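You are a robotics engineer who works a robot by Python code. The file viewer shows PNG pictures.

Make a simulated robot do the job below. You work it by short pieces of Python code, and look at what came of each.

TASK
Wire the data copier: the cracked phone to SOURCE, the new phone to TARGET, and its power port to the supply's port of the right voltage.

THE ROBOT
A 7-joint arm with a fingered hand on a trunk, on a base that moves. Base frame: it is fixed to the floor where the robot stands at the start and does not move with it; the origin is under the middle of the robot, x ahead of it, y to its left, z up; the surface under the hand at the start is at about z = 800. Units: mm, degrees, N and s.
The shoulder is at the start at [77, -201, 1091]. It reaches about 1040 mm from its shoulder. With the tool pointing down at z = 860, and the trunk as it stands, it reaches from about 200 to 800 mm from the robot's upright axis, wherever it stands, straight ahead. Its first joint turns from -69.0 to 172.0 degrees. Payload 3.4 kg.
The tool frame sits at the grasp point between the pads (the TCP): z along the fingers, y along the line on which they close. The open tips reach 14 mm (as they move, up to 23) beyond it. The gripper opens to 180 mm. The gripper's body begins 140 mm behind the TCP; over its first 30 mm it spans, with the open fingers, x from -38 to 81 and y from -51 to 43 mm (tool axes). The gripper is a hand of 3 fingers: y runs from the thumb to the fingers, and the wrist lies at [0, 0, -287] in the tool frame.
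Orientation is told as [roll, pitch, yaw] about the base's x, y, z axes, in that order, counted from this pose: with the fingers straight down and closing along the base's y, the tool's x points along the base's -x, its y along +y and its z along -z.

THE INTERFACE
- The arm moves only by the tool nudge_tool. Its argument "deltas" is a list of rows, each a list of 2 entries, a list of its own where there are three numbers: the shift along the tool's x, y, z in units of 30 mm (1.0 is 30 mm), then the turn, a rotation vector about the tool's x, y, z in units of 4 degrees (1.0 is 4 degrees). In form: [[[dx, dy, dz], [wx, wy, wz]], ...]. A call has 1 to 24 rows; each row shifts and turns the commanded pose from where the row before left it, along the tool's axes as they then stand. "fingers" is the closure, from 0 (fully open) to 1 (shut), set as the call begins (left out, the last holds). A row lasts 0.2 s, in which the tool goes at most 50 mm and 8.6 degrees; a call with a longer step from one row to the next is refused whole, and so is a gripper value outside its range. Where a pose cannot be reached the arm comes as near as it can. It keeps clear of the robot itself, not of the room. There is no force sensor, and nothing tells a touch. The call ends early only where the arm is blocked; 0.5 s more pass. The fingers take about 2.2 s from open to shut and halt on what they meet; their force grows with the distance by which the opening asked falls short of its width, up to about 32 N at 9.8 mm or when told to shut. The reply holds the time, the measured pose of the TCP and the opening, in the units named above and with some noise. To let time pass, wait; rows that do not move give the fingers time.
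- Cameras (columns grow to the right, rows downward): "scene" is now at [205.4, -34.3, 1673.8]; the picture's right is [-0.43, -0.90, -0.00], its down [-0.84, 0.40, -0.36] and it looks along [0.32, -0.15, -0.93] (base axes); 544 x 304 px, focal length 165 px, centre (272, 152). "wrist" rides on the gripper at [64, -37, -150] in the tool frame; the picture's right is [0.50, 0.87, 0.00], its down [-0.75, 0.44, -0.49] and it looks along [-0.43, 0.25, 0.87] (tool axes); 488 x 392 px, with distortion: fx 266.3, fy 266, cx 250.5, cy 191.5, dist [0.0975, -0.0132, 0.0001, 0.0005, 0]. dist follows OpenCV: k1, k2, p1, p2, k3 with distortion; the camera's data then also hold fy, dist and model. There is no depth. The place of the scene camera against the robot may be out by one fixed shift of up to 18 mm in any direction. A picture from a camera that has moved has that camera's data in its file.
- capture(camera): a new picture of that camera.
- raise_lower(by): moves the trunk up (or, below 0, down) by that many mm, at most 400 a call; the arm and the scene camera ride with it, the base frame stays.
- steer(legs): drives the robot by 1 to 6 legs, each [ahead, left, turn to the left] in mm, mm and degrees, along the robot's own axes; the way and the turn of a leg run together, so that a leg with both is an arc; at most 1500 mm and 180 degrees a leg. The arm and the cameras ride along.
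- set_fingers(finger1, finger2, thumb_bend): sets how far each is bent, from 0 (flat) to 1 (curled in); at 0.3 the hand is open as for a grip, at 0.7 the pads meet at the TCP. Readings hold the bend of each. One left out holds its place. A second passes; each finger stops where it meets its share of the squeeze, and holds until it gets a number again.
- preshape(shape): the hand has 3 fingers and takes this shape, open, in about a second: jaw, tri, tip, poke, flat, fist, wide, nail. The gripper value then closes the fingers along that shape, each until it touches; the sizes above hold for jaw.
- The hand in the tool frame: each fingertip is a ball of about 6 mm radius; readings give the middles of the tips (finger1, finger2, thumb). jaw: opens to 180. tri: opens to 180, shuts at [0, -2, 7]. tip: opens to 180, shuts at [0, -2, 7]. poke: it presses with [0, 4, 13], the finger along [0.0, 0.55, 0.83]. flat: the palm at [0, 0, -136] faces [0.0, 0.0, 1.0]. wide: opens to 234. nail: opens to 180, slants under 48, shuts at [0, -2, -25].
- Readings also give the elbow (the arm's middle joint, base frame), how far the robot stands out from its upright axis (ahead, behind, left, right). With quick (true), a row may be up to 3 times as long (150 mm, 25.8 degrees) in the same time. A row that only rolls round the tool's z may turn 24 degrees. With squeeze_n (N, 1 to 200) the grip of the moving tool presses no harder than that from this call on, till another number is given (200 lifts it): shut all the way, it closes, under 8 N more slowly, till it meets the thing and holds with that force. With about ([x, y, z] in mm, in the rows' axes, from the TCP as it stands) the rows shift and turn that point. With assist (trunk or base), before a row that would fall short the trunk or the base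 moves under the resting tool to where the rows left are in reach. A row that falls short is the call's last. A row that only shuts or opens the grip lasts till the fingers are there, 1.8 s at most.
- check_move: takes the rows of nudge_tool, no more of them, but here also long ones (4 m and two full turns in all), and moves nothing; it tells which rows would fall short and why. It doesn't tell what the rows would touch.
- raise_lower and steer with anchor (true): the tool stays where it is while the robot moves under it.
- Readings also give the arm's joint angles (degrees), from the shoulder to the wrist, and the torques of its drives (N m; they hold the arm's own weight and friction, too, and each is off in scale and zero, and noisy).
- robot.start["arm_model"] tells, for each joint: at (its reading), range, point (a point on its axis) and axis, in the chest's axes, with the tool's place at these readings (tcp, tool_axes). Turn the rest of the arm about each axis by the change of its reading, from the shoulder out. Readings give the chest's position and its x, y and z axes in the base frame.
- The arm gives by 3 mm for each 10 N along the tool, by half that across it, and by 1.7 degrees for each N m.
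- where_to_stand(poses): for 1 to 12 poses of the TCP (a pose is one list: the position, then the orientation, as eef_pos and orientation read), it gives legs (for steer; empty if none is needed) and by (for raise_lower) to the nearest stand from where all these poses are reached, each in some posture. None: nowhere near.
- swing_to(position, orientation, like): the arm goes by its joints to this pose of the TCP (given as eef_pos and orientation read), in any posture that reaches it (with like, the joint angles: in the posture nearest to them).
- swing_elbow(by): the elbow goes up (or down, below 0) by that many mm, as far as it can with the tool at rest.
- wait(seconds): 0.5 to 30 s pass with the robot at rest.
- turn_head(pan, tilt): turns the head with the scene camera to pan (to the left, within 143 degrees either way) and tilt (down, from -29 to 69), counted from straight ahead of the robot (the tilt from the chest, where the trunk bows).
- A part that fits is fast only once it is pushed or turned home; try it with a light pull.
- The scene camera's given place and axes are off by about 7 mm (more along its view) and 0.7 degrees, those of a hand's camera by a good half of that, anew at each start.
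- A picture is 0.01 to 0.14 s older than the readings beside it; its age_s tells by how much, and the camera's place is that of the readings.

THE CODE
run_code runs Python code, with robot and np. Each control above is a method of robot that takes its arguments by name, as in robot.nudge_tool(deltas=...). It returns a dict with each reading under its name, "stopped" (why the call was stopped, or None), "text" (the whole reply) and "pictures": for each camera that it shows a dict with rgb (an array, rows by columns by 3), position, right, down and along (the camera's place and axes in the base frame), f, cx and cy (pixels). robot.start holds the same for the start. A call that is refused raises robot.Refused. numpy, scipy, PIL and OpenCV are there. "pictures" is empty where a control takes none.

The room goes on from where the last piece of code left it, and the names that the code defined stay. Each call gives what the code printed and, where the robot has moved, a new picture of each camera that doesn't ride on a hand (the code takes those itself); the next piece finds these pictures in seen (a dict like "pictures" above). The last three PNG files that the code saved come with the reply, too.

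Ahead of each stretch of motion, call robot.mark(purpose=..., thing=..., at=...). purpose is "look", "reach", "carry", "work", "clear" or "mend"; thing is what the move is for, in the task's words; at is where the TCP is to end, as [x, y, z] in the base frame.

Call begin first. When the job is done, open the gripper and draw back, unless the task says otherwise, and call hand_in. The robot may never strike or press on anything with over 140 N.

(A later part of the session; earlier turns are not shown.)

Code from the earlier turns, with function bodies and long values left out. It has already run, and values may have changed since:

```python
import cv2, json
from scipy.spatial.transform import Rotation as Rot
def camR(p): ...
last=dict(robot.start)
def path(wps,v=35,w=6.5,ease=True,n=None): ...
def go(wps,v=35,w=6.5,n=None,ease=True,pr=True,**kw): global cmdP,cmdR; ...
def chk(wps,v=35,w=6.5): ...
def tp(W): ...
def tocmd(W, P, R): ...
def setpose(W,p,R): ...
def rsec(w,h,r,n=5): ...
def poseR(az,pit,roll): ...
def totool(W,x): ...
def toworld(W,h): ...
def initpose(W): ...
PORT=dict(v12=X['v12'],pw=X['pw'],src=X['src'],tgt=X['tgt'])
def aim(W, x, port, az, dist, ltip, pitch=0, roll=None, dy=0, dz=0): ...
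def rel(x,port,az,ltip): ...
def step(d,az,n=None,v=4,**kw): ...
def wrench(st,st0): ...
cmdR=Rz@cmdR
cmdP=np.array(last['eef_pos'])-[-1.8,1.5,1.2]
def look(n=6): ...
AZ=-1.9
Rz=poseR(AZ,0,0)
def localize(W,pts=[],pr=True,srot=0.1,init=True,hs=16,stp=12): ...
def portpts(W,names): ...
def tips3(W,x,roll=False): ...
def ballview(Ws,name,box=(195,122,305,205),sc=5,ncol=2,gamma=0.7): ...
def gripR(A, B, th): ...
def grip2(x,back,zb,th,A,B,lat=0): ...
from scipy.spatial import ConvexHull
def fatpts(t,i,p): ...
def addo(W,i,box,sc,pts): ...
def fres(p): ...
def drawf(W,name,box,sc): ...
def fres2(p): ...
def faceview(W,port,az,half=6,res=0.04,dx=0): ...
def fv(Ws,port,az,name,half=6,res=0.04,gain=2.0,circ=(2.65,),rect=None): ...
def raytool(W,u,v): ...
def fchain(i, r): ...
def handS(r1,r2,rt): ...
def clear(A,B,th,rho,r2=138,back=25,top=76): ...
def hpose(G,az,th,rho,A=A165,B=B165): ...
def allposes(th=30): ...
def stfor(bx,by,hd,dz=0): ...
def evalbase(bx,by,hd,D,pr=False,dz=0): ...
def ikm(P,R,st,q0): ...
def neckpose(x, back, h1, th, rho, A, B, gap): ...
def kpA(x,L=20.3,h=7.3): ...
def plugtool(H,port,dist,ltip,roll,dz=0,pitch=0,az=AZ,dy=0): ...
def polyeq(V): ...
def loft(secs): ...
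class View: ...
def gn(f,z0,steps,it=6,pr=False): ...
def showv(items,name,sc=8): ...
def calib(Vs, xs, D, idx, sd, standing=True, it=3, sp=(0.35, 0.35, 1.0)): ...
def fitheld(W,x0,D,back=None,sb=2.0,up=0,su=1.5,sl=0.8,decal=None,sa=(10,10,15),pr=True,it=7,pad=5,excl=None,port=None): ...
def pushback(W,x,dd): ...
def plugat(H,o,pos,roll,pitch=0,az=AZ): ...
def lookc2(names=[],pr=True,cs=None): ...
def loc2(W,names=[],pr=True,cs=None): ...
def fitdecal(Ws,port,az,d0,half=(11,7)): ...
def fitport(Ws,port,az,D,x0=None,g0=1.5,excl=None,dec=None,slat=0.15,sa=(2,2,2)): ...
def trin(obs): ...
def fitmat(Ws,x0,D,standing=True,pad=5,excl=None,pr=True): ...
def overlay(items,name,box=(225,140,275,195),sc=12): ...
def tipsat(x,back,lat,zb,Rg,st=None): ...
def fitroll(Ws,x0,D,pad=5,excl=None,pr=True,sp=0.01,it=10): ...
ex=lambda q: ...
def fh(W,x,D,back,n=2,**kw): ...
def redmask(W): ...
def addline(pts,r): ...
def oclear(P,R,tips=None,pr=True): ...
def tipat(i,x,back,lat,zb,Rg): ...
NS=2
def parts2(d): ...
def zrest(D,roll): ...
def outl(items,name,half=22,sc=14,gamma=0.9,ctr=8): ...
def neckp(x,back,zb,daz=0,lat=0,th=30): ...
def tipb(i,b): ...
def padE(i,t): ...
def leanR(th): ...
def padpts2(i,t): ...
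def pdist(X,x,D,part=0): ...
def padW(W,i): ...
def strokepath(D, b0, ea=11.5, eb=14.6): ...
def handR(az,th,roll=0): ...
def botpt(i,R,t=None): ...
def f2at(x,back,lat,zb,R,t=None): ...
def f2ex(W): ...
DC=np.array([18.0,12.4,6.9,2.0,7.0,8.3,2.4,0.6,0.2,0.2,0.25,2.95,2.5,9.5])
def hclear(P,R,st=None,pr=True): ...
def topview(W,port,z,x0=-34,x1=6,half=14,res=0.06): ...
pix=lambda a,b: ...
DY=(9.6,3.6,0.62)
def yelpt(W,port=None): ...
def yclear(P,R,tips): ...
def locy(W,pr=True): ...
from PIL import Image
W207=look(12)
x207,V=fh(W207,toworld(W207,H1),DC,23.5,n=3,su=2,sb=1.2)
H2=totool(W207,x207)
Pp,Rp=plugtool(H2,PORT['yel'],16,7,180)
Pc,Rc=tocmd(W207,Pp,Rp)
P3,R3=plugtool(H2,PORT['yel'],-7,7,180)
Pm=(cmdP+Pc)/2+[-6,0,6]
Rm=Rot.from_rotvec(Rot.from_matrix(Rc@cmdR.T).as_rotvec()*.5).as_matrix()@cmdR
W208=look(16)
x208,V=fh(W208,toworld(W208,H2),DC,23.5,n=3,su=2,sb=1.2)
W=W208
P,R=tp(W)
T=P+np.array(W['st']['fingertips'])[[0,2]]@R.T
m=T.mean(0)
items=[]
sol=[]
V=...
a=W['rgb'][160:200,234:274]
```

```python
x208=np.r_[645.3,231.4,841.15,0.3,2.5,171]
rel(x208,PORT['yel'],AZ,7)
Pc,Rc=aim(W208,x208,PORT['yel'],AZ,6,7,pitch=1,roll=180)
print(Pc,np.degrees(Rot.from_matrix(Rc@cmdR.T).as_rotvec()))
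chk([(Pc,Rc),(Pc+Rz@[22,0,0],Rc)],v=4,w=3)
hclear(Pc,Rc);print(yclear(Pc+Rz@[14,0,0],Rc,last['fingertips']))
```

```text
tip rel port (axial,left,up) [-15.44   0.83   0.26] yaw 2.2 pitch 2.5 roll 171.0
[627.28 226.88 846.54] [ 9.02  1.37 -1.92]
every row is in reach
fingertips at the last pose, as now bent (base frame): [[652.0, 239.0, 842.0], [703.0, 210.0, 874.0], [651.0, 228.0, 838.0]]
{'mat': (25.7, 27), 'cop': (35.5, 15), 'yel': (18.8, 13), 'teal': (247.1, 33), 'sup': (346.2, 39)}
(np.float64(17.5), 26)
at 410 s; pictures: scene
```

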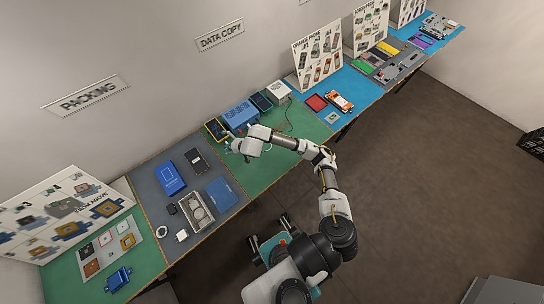

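```python
H3=totool(W208,x208)
robot.mark(purpose='carry',thing='white cable, USB-C plug to the cracked phone',at=[float(v) for v in Pc])
go([(Pc,Rc)],v=4,w=3)
W209=look(16);locy(W209);W=W209
xp=toworld(W,H3);print('pred',xp);items=[]
for dp,dr in((0,0),(4,-5),(-4,-5)):
    x,V=fh(W,xp+[0,0,0,0,dp,dr],DC,23.5,n=3,su=2,sb=1.2,up=1,decal=(PORT['yel'],AZ,DY));items.append((V,x,DC));rel(x,PORT['yel'],AZ,7)
showv(items,'v.png',sc=9)
a=W['rgb'][155:200,230:275]
Image.fromarray(np.clip(a,0,255).astype(np.uint8)).resize((900,900),Image.BICUBIC).save('c.png')
fv([W],PORT['yel'],AZ,'f.png',half=10,res=0.025,gain=1.1,circ=(),rect=(9.6,3.6))
```

```text
t 411.8 stop None P [625.9 230.  845. ] dP [-1.38  3.12 -1.54] dR [-0.17  0.21  0.01] q [58.5, 34.7, -36.5, 107.4, -133.1, 78.0, 169.2] bend [0.69, 0.45, 0.71] tips [[6.9, 6.6, 7.5], [-55.3, 30.5, 12.4], [-0.3, -3.3, 7.2]]
loc: nothing
pred [653.91 231.29 840.43  -1.96   1.01 179.79]
pose [654.76 231.27 840.12  -1.83   1.09 179.13] sig [0.1 0.1 0.8 0.9 0.9 1.1] pinch [-24.5   0.6   0.7] rms 7.2
tip rel port (axial,left,up) [-5.98  0.75 -0.94] yaw 0.1 pitch 1.1 roll 179.1
pose [653.88 231.22 840.32  -0.55   2.95 178.66] sig [0.1 0.1 0.8 0.9 1.  1.2] pinch [-23.6   1.3   1.1] rms 7.2
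tip rel port (axial,left,up) [-6.87  0.82 -0.52] yaw 1.4 pitch 2.9 roll 178.7
pose [653.69 231.22 840.71  -1.29  -2.68 175.67] sig [0.1 0.1 1.  0.8 0.8 1.1] pinch [-23.4   0.2  -1.4] rms 8.1
tip rel port (axial,left,up) [-7.05  0.73 -0.82] yaw 0.6 pitch -2.7 roll 175.7
at 412 s; pictures: scene, v.png, c.png, f.png
```

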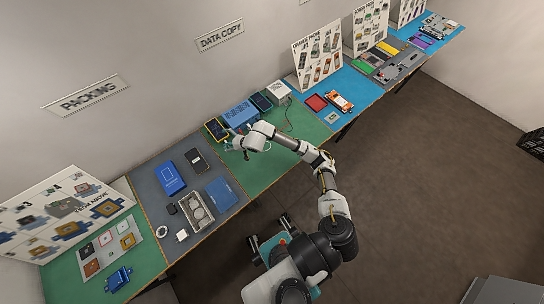

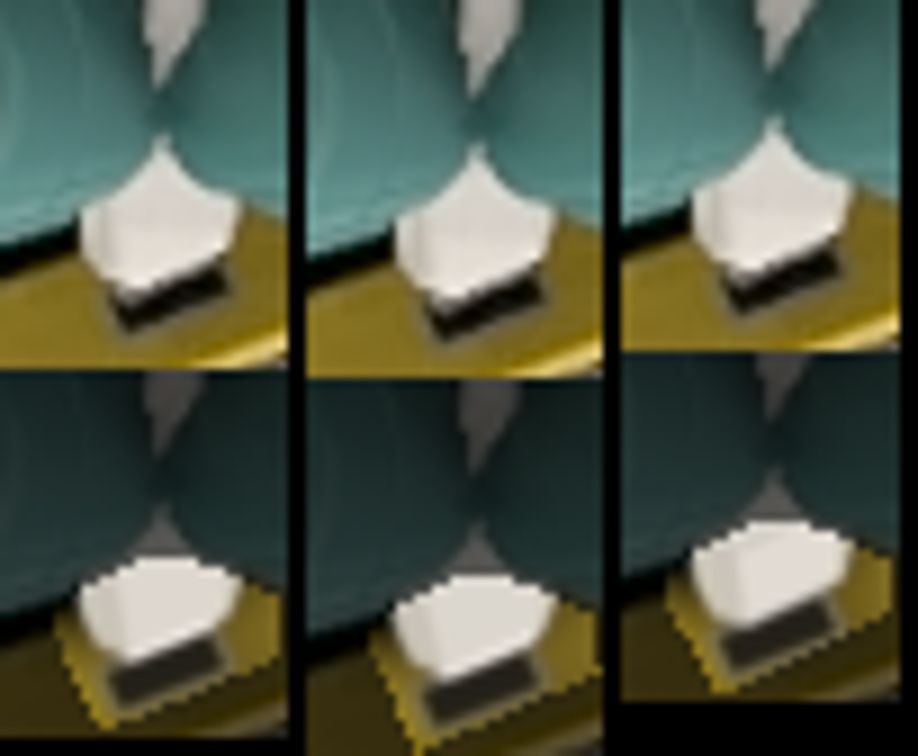

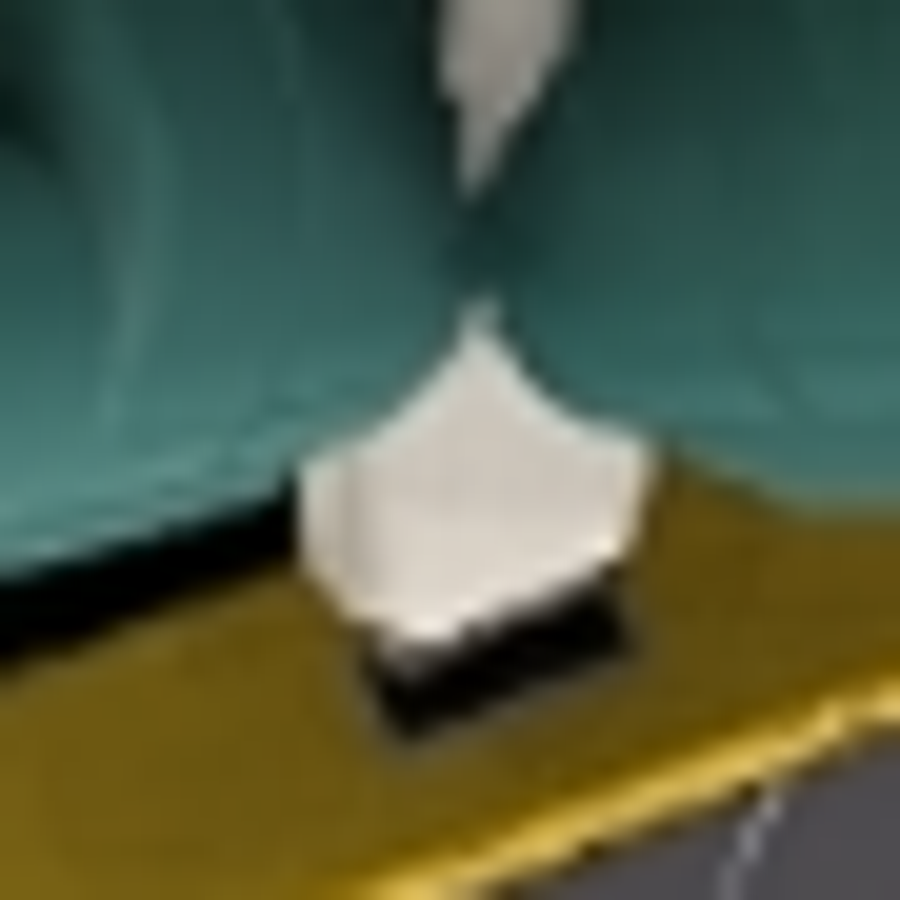

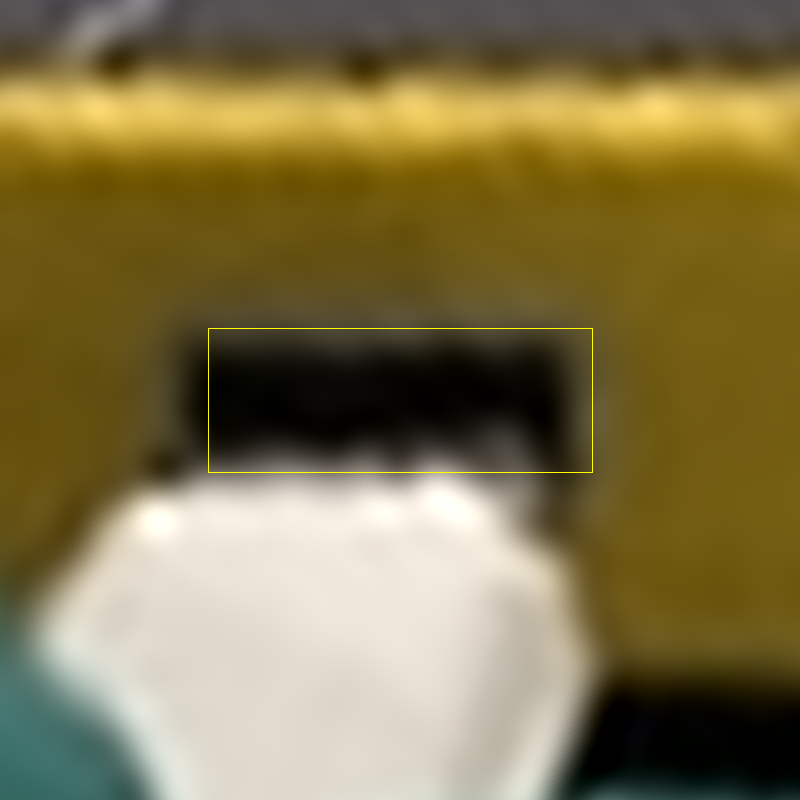

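```python
W=W209
setpose(W,W['position']+Rz@[0,-0.6,0.42],camR(W))
x,V=fh(W,np.r_[654.1,230.6,840.7,-1,2,179],DC,23.5,n=3,su=2,sb=1.2,up=1,decal=(PORT['yel'],AZ,DY));rel(x,PORT['yel'],AZ,7);x209=x
def fvo(W,x,port,D,name,half=10,res=0.025,gain=1.1,gam=0.7,az=AZ):
    a=np.clip(faceview(W,port,az,half,res)*gain,0,255)/255;a=(a**gam*255).astype(np.uint8).copy();c=half/res;Rq=poseR(az,0,0)
    C=Rq.T@(W['position']-port)
    def pj(X):
        X=(np.atleast_2d(X)-port)@Rq;t=(0-C[0])/(X[:,0]-C[0]);Y=C+(X-C)*t[:,None];return np.c_[c-Y[:,1]/res,c-Y[:,2]/res]
    cv2.rectangle(a,(int(c-4.8/res),int(c-1.8/res)),(int(c+4.8/res),int(c+1.8/res)),(255,255,0),1)
    Rx=poseR(*x[3:])
    for ax,w,h,r,ns,col in((0,D[1],D[2],D[3],NS,(255,0,0)),(D[4],D[5],D[6],D[7],3,(0,255,255)),(-D[0],D[1],D[2],D[3],NS,(255,0,255))):
        s=np.array(rsec(w,h,r,ns));X=x[:3]+np.c_[np.full(len(s),ax),s]@Rx.T;q=pj(X);hull=q[ConvexHull(q).vertices]
        cv2.polylines(a,[np.round(hull).astype(np.int32)],True,col,1)
    Image.fromarray(a).save(name);print('cam',C)
fvo(W,x,PORT['yel'],DC,'f.png',half=12,res=0.025)
```

```text
pose [654.02 230.52 840.8   -2.95   3.23 178.9 ] sig [0.1 0.1 0.9 1.  0.9 0.7] pinch [-23.8   0.5   1.4] rms 6.1
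tip rel port (axial,left,up) [-6.7  -0.16 -0.  ] yaw -1.0 pitch 3.2 roll 178.9
cam [-190.39  -19.38   66.42]
at 412 s; pictures: f.png
```

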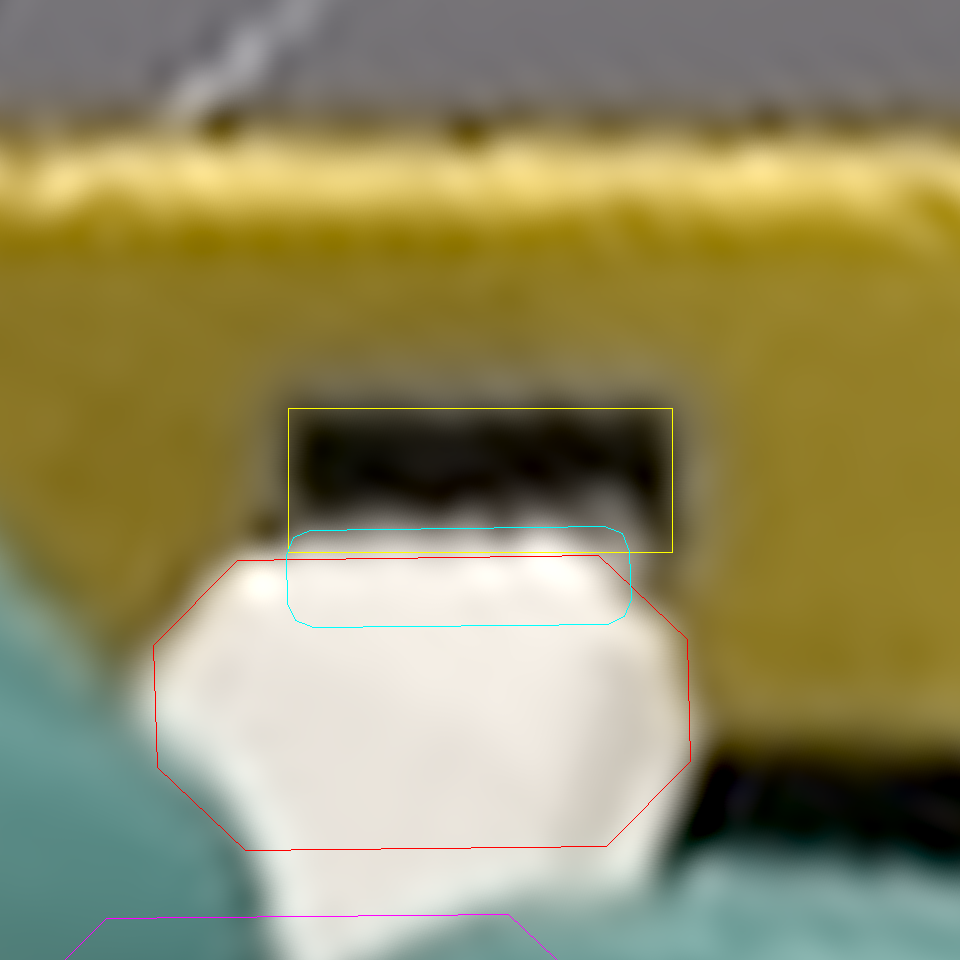

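```python
st0=last;H4=totool(W209,x209);Pe0=np.array(last['eef_pos'])
robot.mark(purpose='work',thing="white USB-C plug into the cracked phone's port",at=[float(v) for v in cmdP+Rz@[14,0,0]])
step([8.5,0.1,-0.2],AZ,v=2.5)
print('F',wrench(last,st0)@Rz,'travel',(np.array(last['eef_pos'])-Pe0)@Rz)
W210=look(16);W=W210;initpose(W)
setpose(W,W['position']+Rz@[0,-0.6,0.42],camR(W))
xp=toworld(W,H4);print('pred',xp);rel(xp,PORT['yel'],AZ,7)
x,V=fh(W,xp,DC,23.5,n=3,su=2,sb=1.2,up=1,decal=(PORT['yel'],AZ,DY));rel(x,PORT['yel'],AZ,7);x210=x
fvo(W,x,PORT['yel'],DC,'f.png',half=12,res=0.025)
ballview(['W209','W210'],'b.png',sc=6,box=(195,122,305,235))
```

```text
t 413.5 stop None P [632.3 229.4 844.8] dP [-3.47  2.7  -1.54] dR [-0.51  0.31  0.11] q [59.0, 34.0, -36.7, 105.8, -133.0, 77.8, 168.3] bend [0.69, 0.39, 0.71] tips [[7.7, 5.4, 6.9], [-66.2, 37.6, 10.0], [1.0, -3.6, 6.8]]
F [5.69 0.44 1.32] travel [ 6.42 -0.39 -0.2 ]
pred [660.76 230.5  839.77  -2.91   2.94 178.92]
tip rel port (axial,left,up) [ 0.04  0.05 -1.07] yaw -1.0 pitch 2.9 roll 178.9
pose [660.22 230.55 839.34  -3.88   5.1  175.8 ] sig [0.1 0.1 1.  0.9 0.9 1.1] pinch [-24.5   0.5   2.4] rms 6.6
tip rel port (axial,left,up) [-0.53 -0.04 -1.24] yaw -2.0 pitch 5.1 roll 175.8
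cam [-183.29  -19.34   66.29]
at 414 s; pictures: scene, f.png, b.png
```

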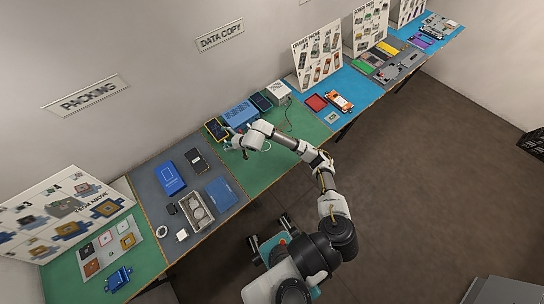

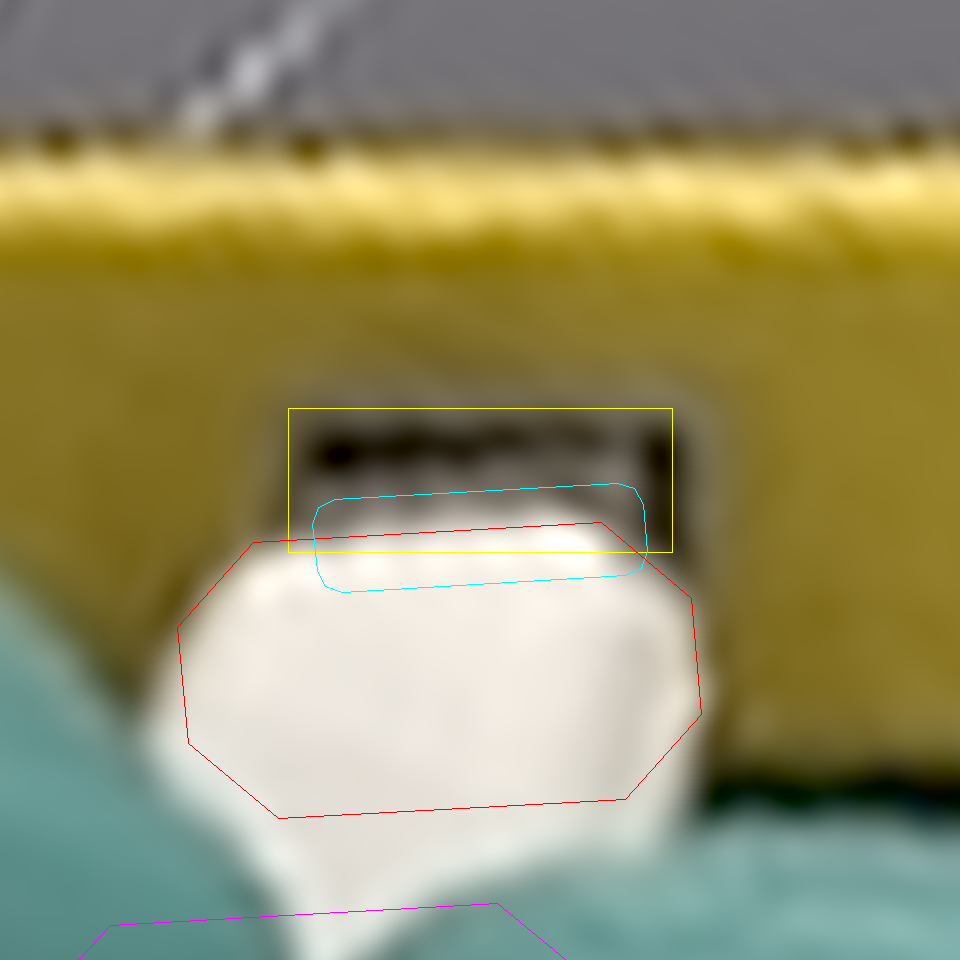

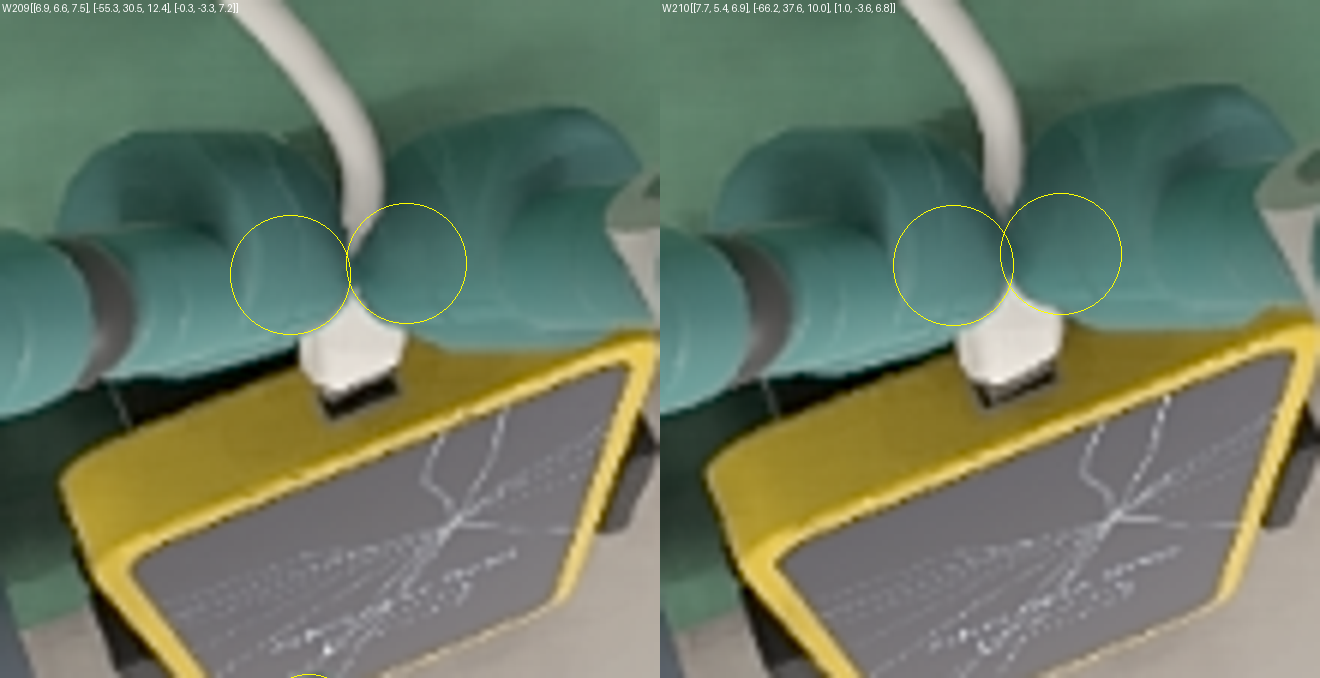

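```python
W=W210
setpose(W,W['position']+Rz@[0,0.35,0.3],camR(W))
items=[]
for p in(3,8,13,18):
    x0=np.r_[660.7,230.8,839.5,-3,p,176]
    x,V=fh(W,x0,DC,24,n=3,su=8,sb=1.2,up=3,decal=(PORT['yel'],AZ,DY));rel(x,PORT['yel'],AZ,7);items.append((V,x,DC))
showv(items,'v.png',sc=10)
items=[]
W=W209
for p in(3,8,13,18):
    x0=np.r_[654.0,230.5,840.8,-3,p,179]
    x,V=fh(W,x0,DC,23.7,n=3,su=8,sb=1.2,up=3,decal=(PORT['yel'],AZ,DY));rel(x,PORT['yel'],AZ,7);items.append((V,x,DC))
showv(items,'v2.png',sc=10)
```

```text
pose [661.2  230.96 839.19  -2.78   3.77 176.21] sig [0.1 0.1 0.7 0.9 1.1 0.9] pinch [-25.5   0.8   2.2] rms 6.3
tip rel port (axial,left,up) [ 0.45  0.54 -1.55] yaw -0.9 pitch 3.8 roll 176.2
pose [661.16 230.95 839.61  -4.62  11.32 173.02] sig [0.1 0.1 0.8 0.8 0.9 1. ] pinch [-25.    0.9   5.2] rms 5.9
tip rel port (axial,left,up) [ 0.29  0.31 -0.22] yaw -2.7 pitch 11.3 roll 173.0
pose [661.98 230.95 839.36  -5.69  12.39 173.73] sig [0.1 0.1 0.4 1.  1.1 1.3] pinch [-25.6   0.7   6.2] rms 5.8
tip rel port (axial,left,up) [ 1.08  0.21 -0.33] yaw -3.8 pitch 12.4 roll 173.7
pose [661.75 230.95 839.4   -4.71  11.79 173.5 ] sig [0.1 0.1 0.6 0.7 1.1 1. ] pinch [-25.5   1.    5.8] rms 5.8
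tip rel port (axial,left,up) [ 0.87  0.32 -0.37] yaw -2.8 pitch 11.8 roll 173.5
pose [654.27 230.55 840.68  -3.45   4.02 179.17] sig [0.1 0.1 0.9 1.3 1.2 0.9] pinch [-24.    0.4   1.9] rms 6.1
tip rel port (axial,left,up) [-6.45 -0.19 -0.03] yaw -1.6 pitch 4.0 roll 179.2
pose [654.28 230.52 840.67  -4.41   4.8  179.26] sig [0.1 0.1 1.  1.  1.  0.9] pinch [-24.    0.1   2.4] rms 6.0
tip rel port (axial,left,up) [-6.45 -0.33  0.05] yaw -2.5 pitch 4.8 roll 179.3
pose [653.89 230.49 840.8   -4.28   4.85 178.64] sig [0.1 0.1 0.9 1.  0.9 1. ] pinch [-23.6   0.2   2.2] rms 6.1
tip rel port (axial,left,up) [-6.85 -0.35  0.19] yaw -2.4 pitch 4.8 roll 178.6
pose [654.35 230.56 840.68  -4.     4.07 178.53] sig [0.1 0.1 0.9 0.8 0.9 1. ] pinch [-24.1   0.2   2. ] rms 6.0
tip rel port (axial,left,up) [-6.38 -0.24 -0.02] yaw -2.1 pitch 4.1 roll 178.5
at 414 s; pictures: v.png, v2.png
```

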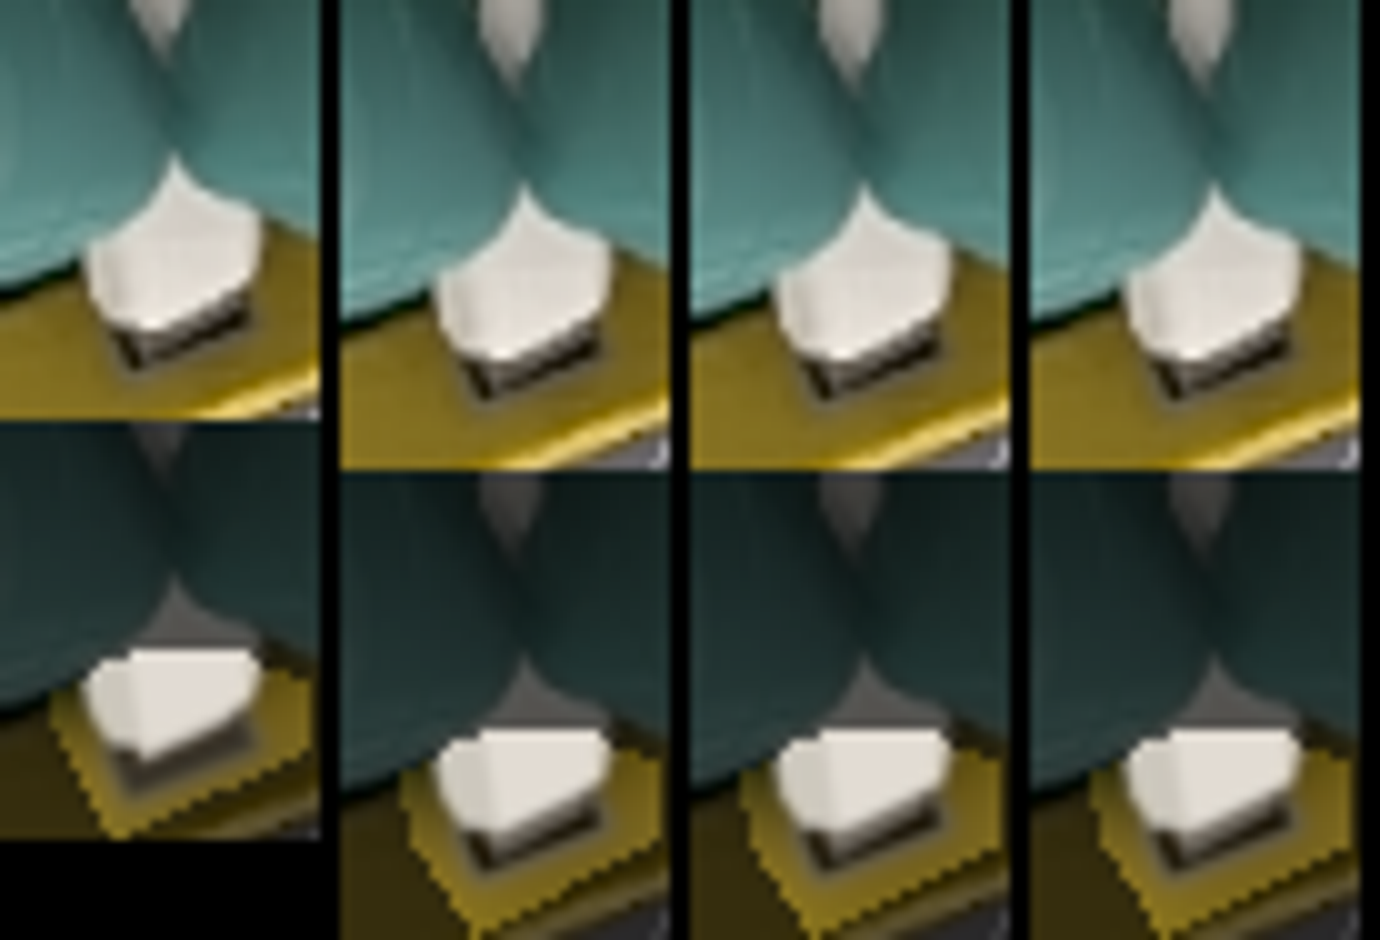

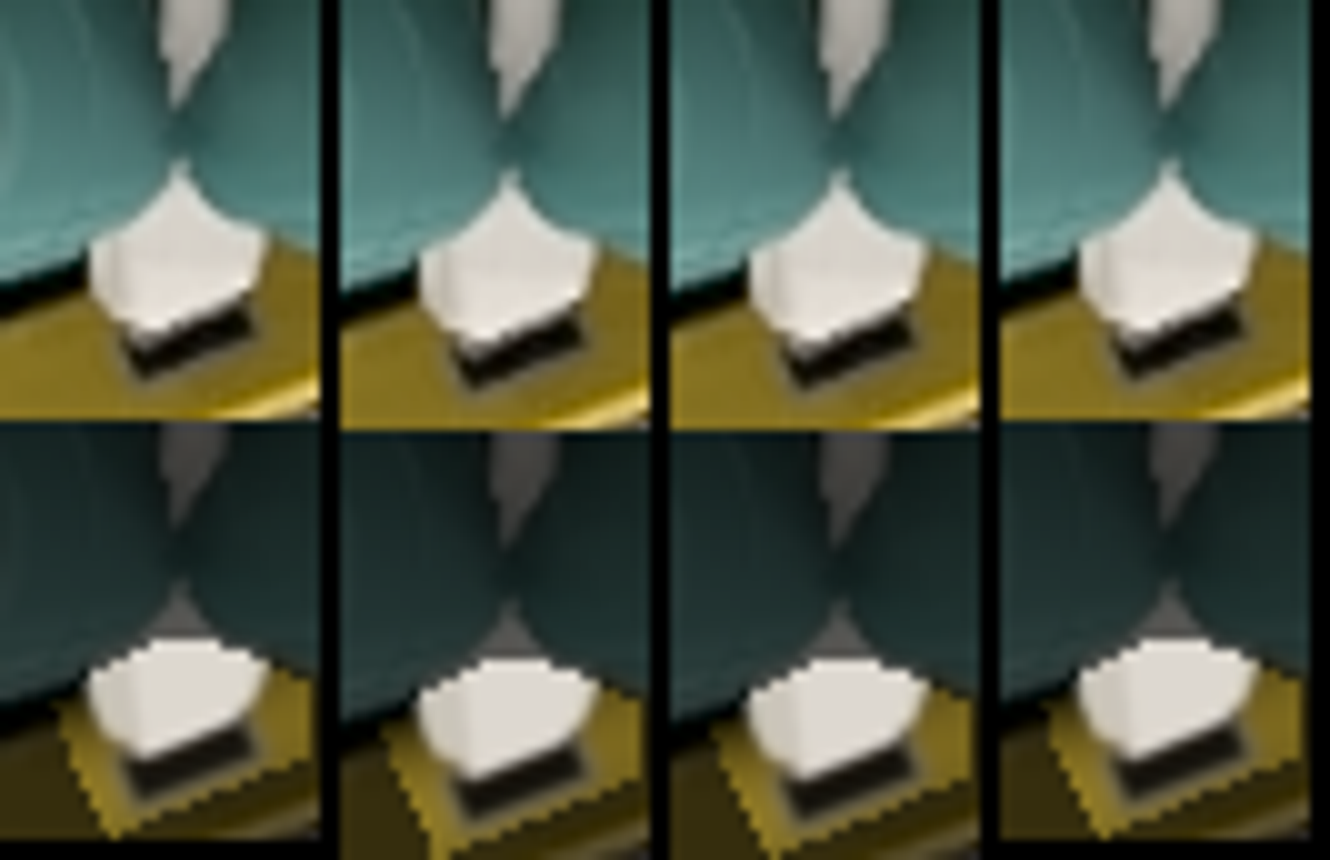

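```python
W=W210;x210=np.r_[661.45,230.95,839.5,-4.7,11.6,173.3]
t=rel(x210,PORT['yel'],AZ,7)
Pc,Rc=aim(W,x210,PORT['yel'],AZ,-t[0]+0.4,7,pitch=-3,roll=179,dy=0.1,dz=0.2)
print(Pc-cmdP,np.degrees(Rot.from_matrix(Rc@cmdR.T).as_rotvec()))
Ht=totool(W,np.r_[x210[:3]+poseR(*x210[3:])[:,0]*7,x210[3:]])[0]
def about(Pc,Rc,h,n):
    a0=cmdP+cmdR@h;a1=Pc+Rc@h;rv=Rot.from_matrix(Rc@cmdR.T).as_rotvec();o=[]
    for s in np.linspace(0,1,n+1)[1:]:
        R_=Rot.from_rotvec(rv*s).as_matrix()@cmdR;o.append((a0+(a1-a0)*s-R_@h,R_))
    return o
wp=about(Pc,Rc,Ht,4)
chk(wp+[(Pc+Rz@[16,0,0],Rc)],v=5,w=3);hclear(Pc+Rz@[8,0,0],Rc);print(yclear(Pc+Rz@[8,0,0],Rc,last['fingertips']))
```

```text
tip rel port (axial,left,up) [ 0.57  0.31 -0.29] yaw -2.8 pitch 11.6 roll 173.3
[ 2.02 -3.09  8.38] [ 6.53 14.24  3.21]
every row is in reach
fingertips at the last pose, as now bent (base frame): [[653.0, 237.0, 849.0], [724.0, 203.0, 872.0], [654.0, 225.0, 845.0]]
{'mat': (34.5, 27), 'cop': (27.1, 15), 'yel': (14.7, 26), 'teal': (230.6, 33), 'sup': (313.3, 39)}
(np.float64(14.6), 26)
at 414 s; pictures: scene
```

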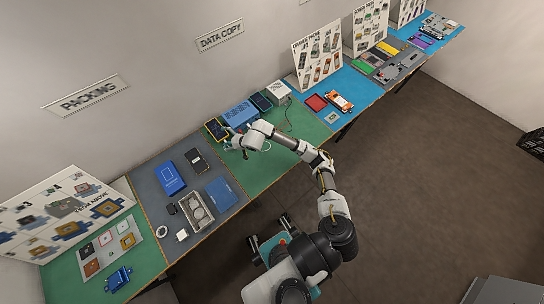

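```python
H5=totool(W210,x210)
go(wp,v=5,w=3.5)
print('F',wrench(last,st0)@Rz)
W211=look(16);W=W211;initpose(W);localize(W,init=False)
xp=toworld(W,H5);print('pred',xp);rel(xp,PORT['yel'],AZ,7)
x,V=fh(W,xp,DC,25,n=3,su=6,sb=1.2,up=4,decal=(PORT['yel'],AZ,DY));rel(x,PORT['yel'],AZ,7);x211=x
fvo(W,x,PORT['yel'],DC,'f.png',half=12,res=0.025)
ballview(['W210','W211'],'b.png',sc=6,box=(195,122,305,235))
```

```text
t 415.4 stop None P [635.3 226.  853.6] dP [-2.5   2.39 -1.13] dR [-0.26  0.45  0.19] q [65.2, 30.2, -34.6, 91.1, -118.5, 86.3, 162.2] bend [0.69, 0.35, 0.71] tips [[7.7, 5.4, 6.9], [-72.2, 41.5, 7.7], [1.0, -3.6, 6.8]]
F [2.76 0.94 0.54]
loc: nothing
pred [660.93 229.73 843.44  -2.02  -3.15 179.16]
tip rel port (axial,left,up) [ 0.24 -0.61  1.85] yaw -0.1 pitch -3.2 roll 179.2
pose [659.91 229.85 843.48  -0.23  -5.12 181.29] sig [0.1 0.1 0.9 0.8 1.2 1.2] pinch [-24.4   1.3   4.5] rms 6.1
tip rel port (axial,left,up) [-0.81 -0.3   1.65] yaw 1.7 pitch -5.1 roll 181.3
cam [-159.68  -38.81  109.64]
at 415 s; pictures: scene, f.png, b.png
```

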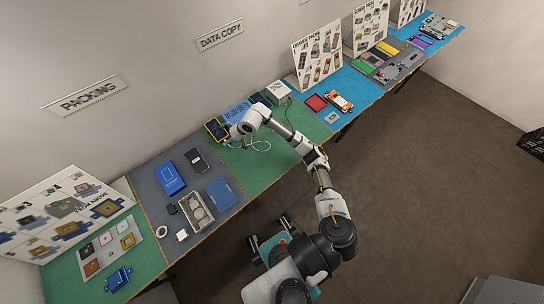

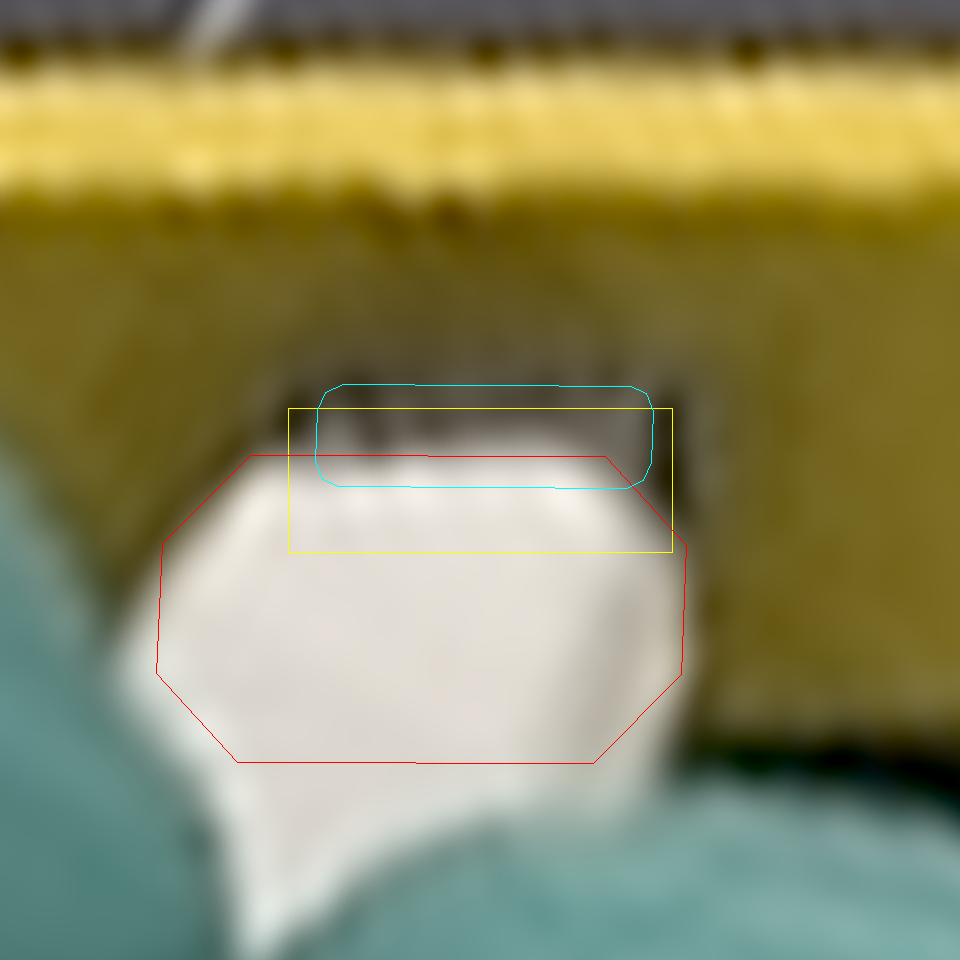

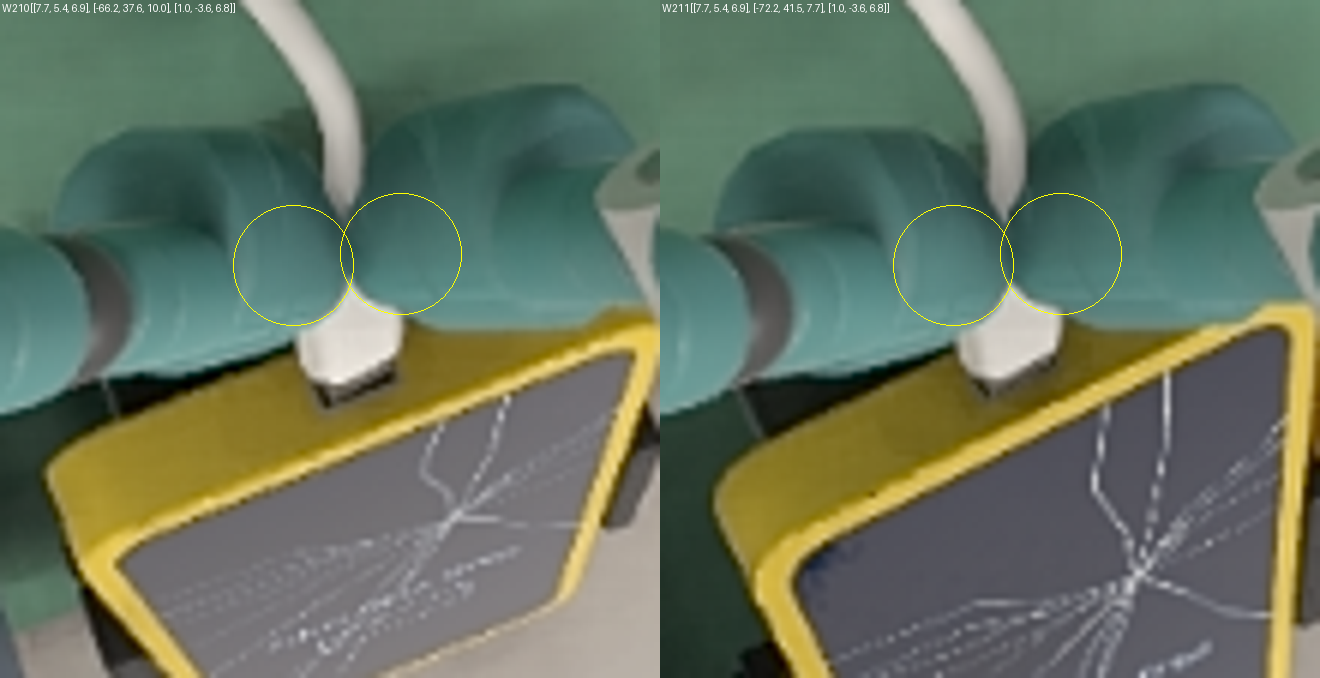

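```python
setpose(W211,W211['position']+Rz@[0,0.1,-0.55],camR(W211))
x211=x211+np.r_[Rz@[0,0.1,-0.55],0,0,0];H6=totool(W211,x211)
st1=last;Pe0=np.array(last['eef_pos'])
go([(cmdP+Rz@[0,0.05,-0.8],cmdR),(cmdP+Rz@[1.5,0.05,-0.8],cmdR)],v=1,n=3)
print('F',wrench(last,st1)@Rz,'travel',(np.array(last['eef_pos'])-Pe0)@Rz)
W212=look(16);W=W212;initpose(W);setpose(W,W['position']+Rz@[0,0.1,-0.55],camR(W))
xp=toworld(W,H6);print('pred',xp);rel(xp,PORT['yel'],AZ,7)
x,V=fh(W,xp,DC,25,n=3,su=6,sb=1.2,up=4,decal=(PORT['yel'],AZ,DY));rel(x,PORT['yel'],AZ,7);x212=x
fvo(W,x,PORT['yel'],DC,'f.png',half=12,res=0.025)
fv([W211,W212],PORT['yel'],AZ,'f2.png',half=12,res=0.04,gain=1.2,circ=(),rect=(9.6,3.6))
```

```text
t 416.2 stop None P [636.6 225.  852.5] dP [-2.7   1.39 -1.43] dR [-0.26  0.59  0.18] q [65.2, 30.1, -34.6, 90.8, -118.5, 86.3, 162.0] bend [0.69, 0.35, 0.71] tips [[7.7, 5.4, 6.9], [-72.2, 41.5, 7.7], [1.0, -3.6, 6.8]]
F [2.97 0.55 0.39] travel [ 1.33 -0.96 -1.1 ]
pred [ 659.95  231.44  840.73   -0.15   -5.24 -178.66]
tip rel port (axial,left,up) [-0.82  1.29 -1.11] yaw 1.7 pitch -5.2 roll -178.7
pose [ 660.97  231.25  840.26   -0.17   -5.56 -180.38] sig [0.1 0.1 0.8 0.9 1.4 1.2] pinch [-25.5   1.5   4.6] rms 5.6
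tip rel port (axial,left,up) [ 0.2   1.14 -1.61] yaw 1.7 pitch -5.6 roll -180.4
cam [-159.42  -37.49  107.18]
at 416 s; pictures: scene, f.png, f2.png
```

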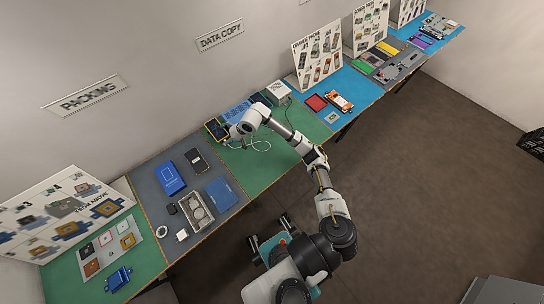

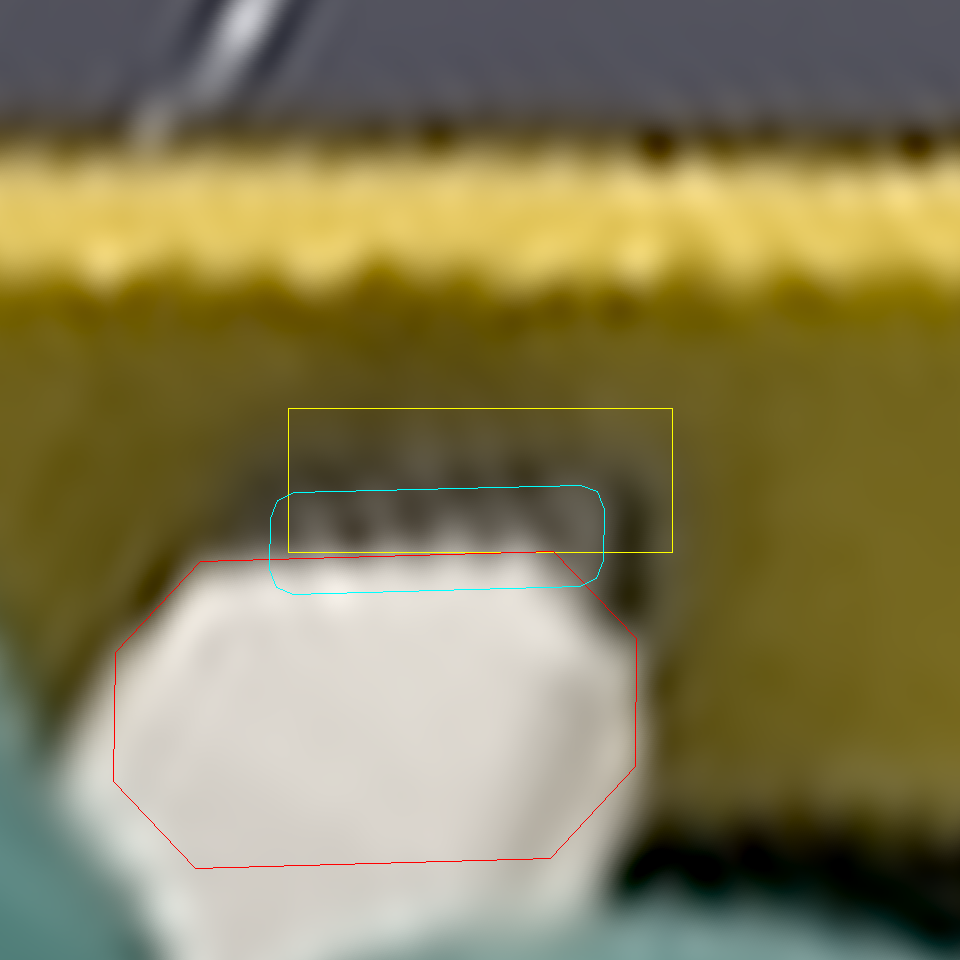

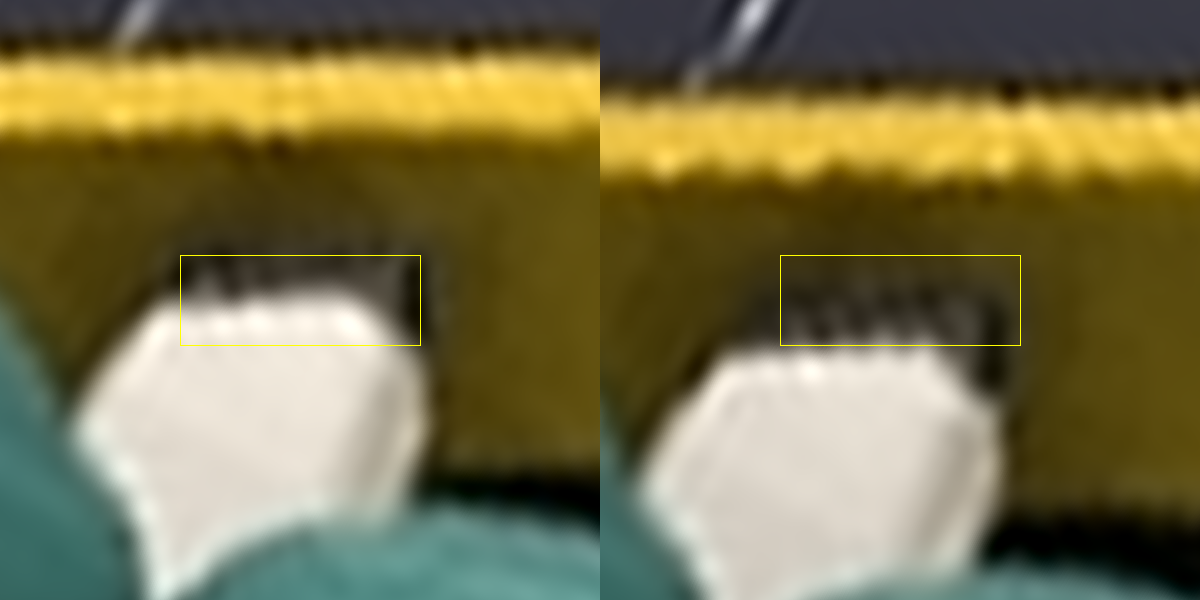

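```python
def regface(W,Wr,port,half=22,res=0.1,zmin=4.5,zmax=22):
    # shift W's camera so that the phone's edge and screen agree with the reference picture Wr (similar view)
    for it in range(2):
        A=faceview(Wr,port,AZ,half,res).astype(np.float32).mean(2);B=faceview(W,port,AZ,half,res).astype(np.float32).mean(2)
        c=int(half/res);r0,r1=max(int(c-zmax/res),0)+25,int(c-zmin/res)
        A=cv2.GaussianBlur(A,(0,0),2);B=cv2.GaussianBlur(B,(0,0),2)
        hp=lambda I:I-cv2.GaussianBlur(I,(0,0),12)
        A,B=hp(A),hp(B)
        m=cv2.matchTemplate(B[r0-25:r1+25],A[r0:r1,25:-25],cv2.TM_CCOEFF_NORMED);j,i=np.unravel_index(m.argmax(),m.shape)
        setpose(W,W['position']+Rz@[0,(i-25)*res,(j-25)*res],camR(W))
    print('reg',m.max().round(2),i-25,j-25)
regface(W212,W211,PORT['yel'])
x212,V=fh(W212,x211,DC,25,n=3,su=6,sb=1.2,up=4,decal=(PORT['yel'],AZ,DY));rel(x212,PORT['yel'],AZ,7)
H7=totool(W212,x212)
step([4,0,0],AZ,n=3)
print('F',wrench(last,st1)@Rz,'travel',(np.array(last['eef_pos'])-Pe0)@Rz)
W213=look(16);W=W213;initpose(W);regface(W,W211,PORT['yel'])
xp=toworld(W,H7);print('pred',xp);rel(xp,PORT['yel'],AZ,7)
x,V=fh(W,xp,DC,25,n=3,su=6,sb=2,up=4,decal=(PORT['yel'],AZ,DY));rel(x,PORT['yel'],AZ,7);x213=x
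fv([W211,W212,W213],PORT['yel'],AZ,'f2.png',half=12,res=0.05,gain=1.2,circ=(),rect=(9.6,3.6))
ballview(['W212','W213'],'b.png',sc=6,box=(195,122,305,235))
```

```text
reg 0.82 0 0
pose [660.74 229.98 842.29  -0.82  -3.54 179.97] sig [0.1 0.1 1.1 1.2 1.9 1.1] pinch [-25.1   1.6   5.4] rms 6.6
tip rel port (axial,left,up) [ 0.03 -0.22  0.65] yaw 1.1 pitch -3.5 roll 180.0
t 417.4 stop None P [637.5 224.6 852. ] dP [-5.8   1.12 -1.93] dR [-0.18  0.8   0.17] q [65.5, 29.8, -34.7, 90.1, -118.5, 86.3, 161.6] bend [0.69, 0.33, 0.71] tips [[8.0, 3.9, 7.0], [-78.5, 44.7, 6.9], [0.0, -4.7, 7.1]]
F [5.53 0.18 0.67] travel [ 2.25 -1.33 -1.6 ]
reg 0.86 0 0
pred [663.61 229.44 841.56  -0.75  -3.7  179.95]
tip rel port (axial,left,up) [ 2.92 -0.65 -0.09] yaw 1.2 pitch -3.7 roll 180.0
pose [664.54 230.39 839.84   3.88  -8.37 183.35] sig [0.1 0.1 1.2 1.1 1.7 1. ] pinch [-27.   1.   4.] rms 5.2
tip rel port (axial,left,up) [ 3.72  0.89 -2.38] yaw 5.8 pitch -8.4 roll 183.4
at 417 s; pictures: scene, f2.png, b.png
```

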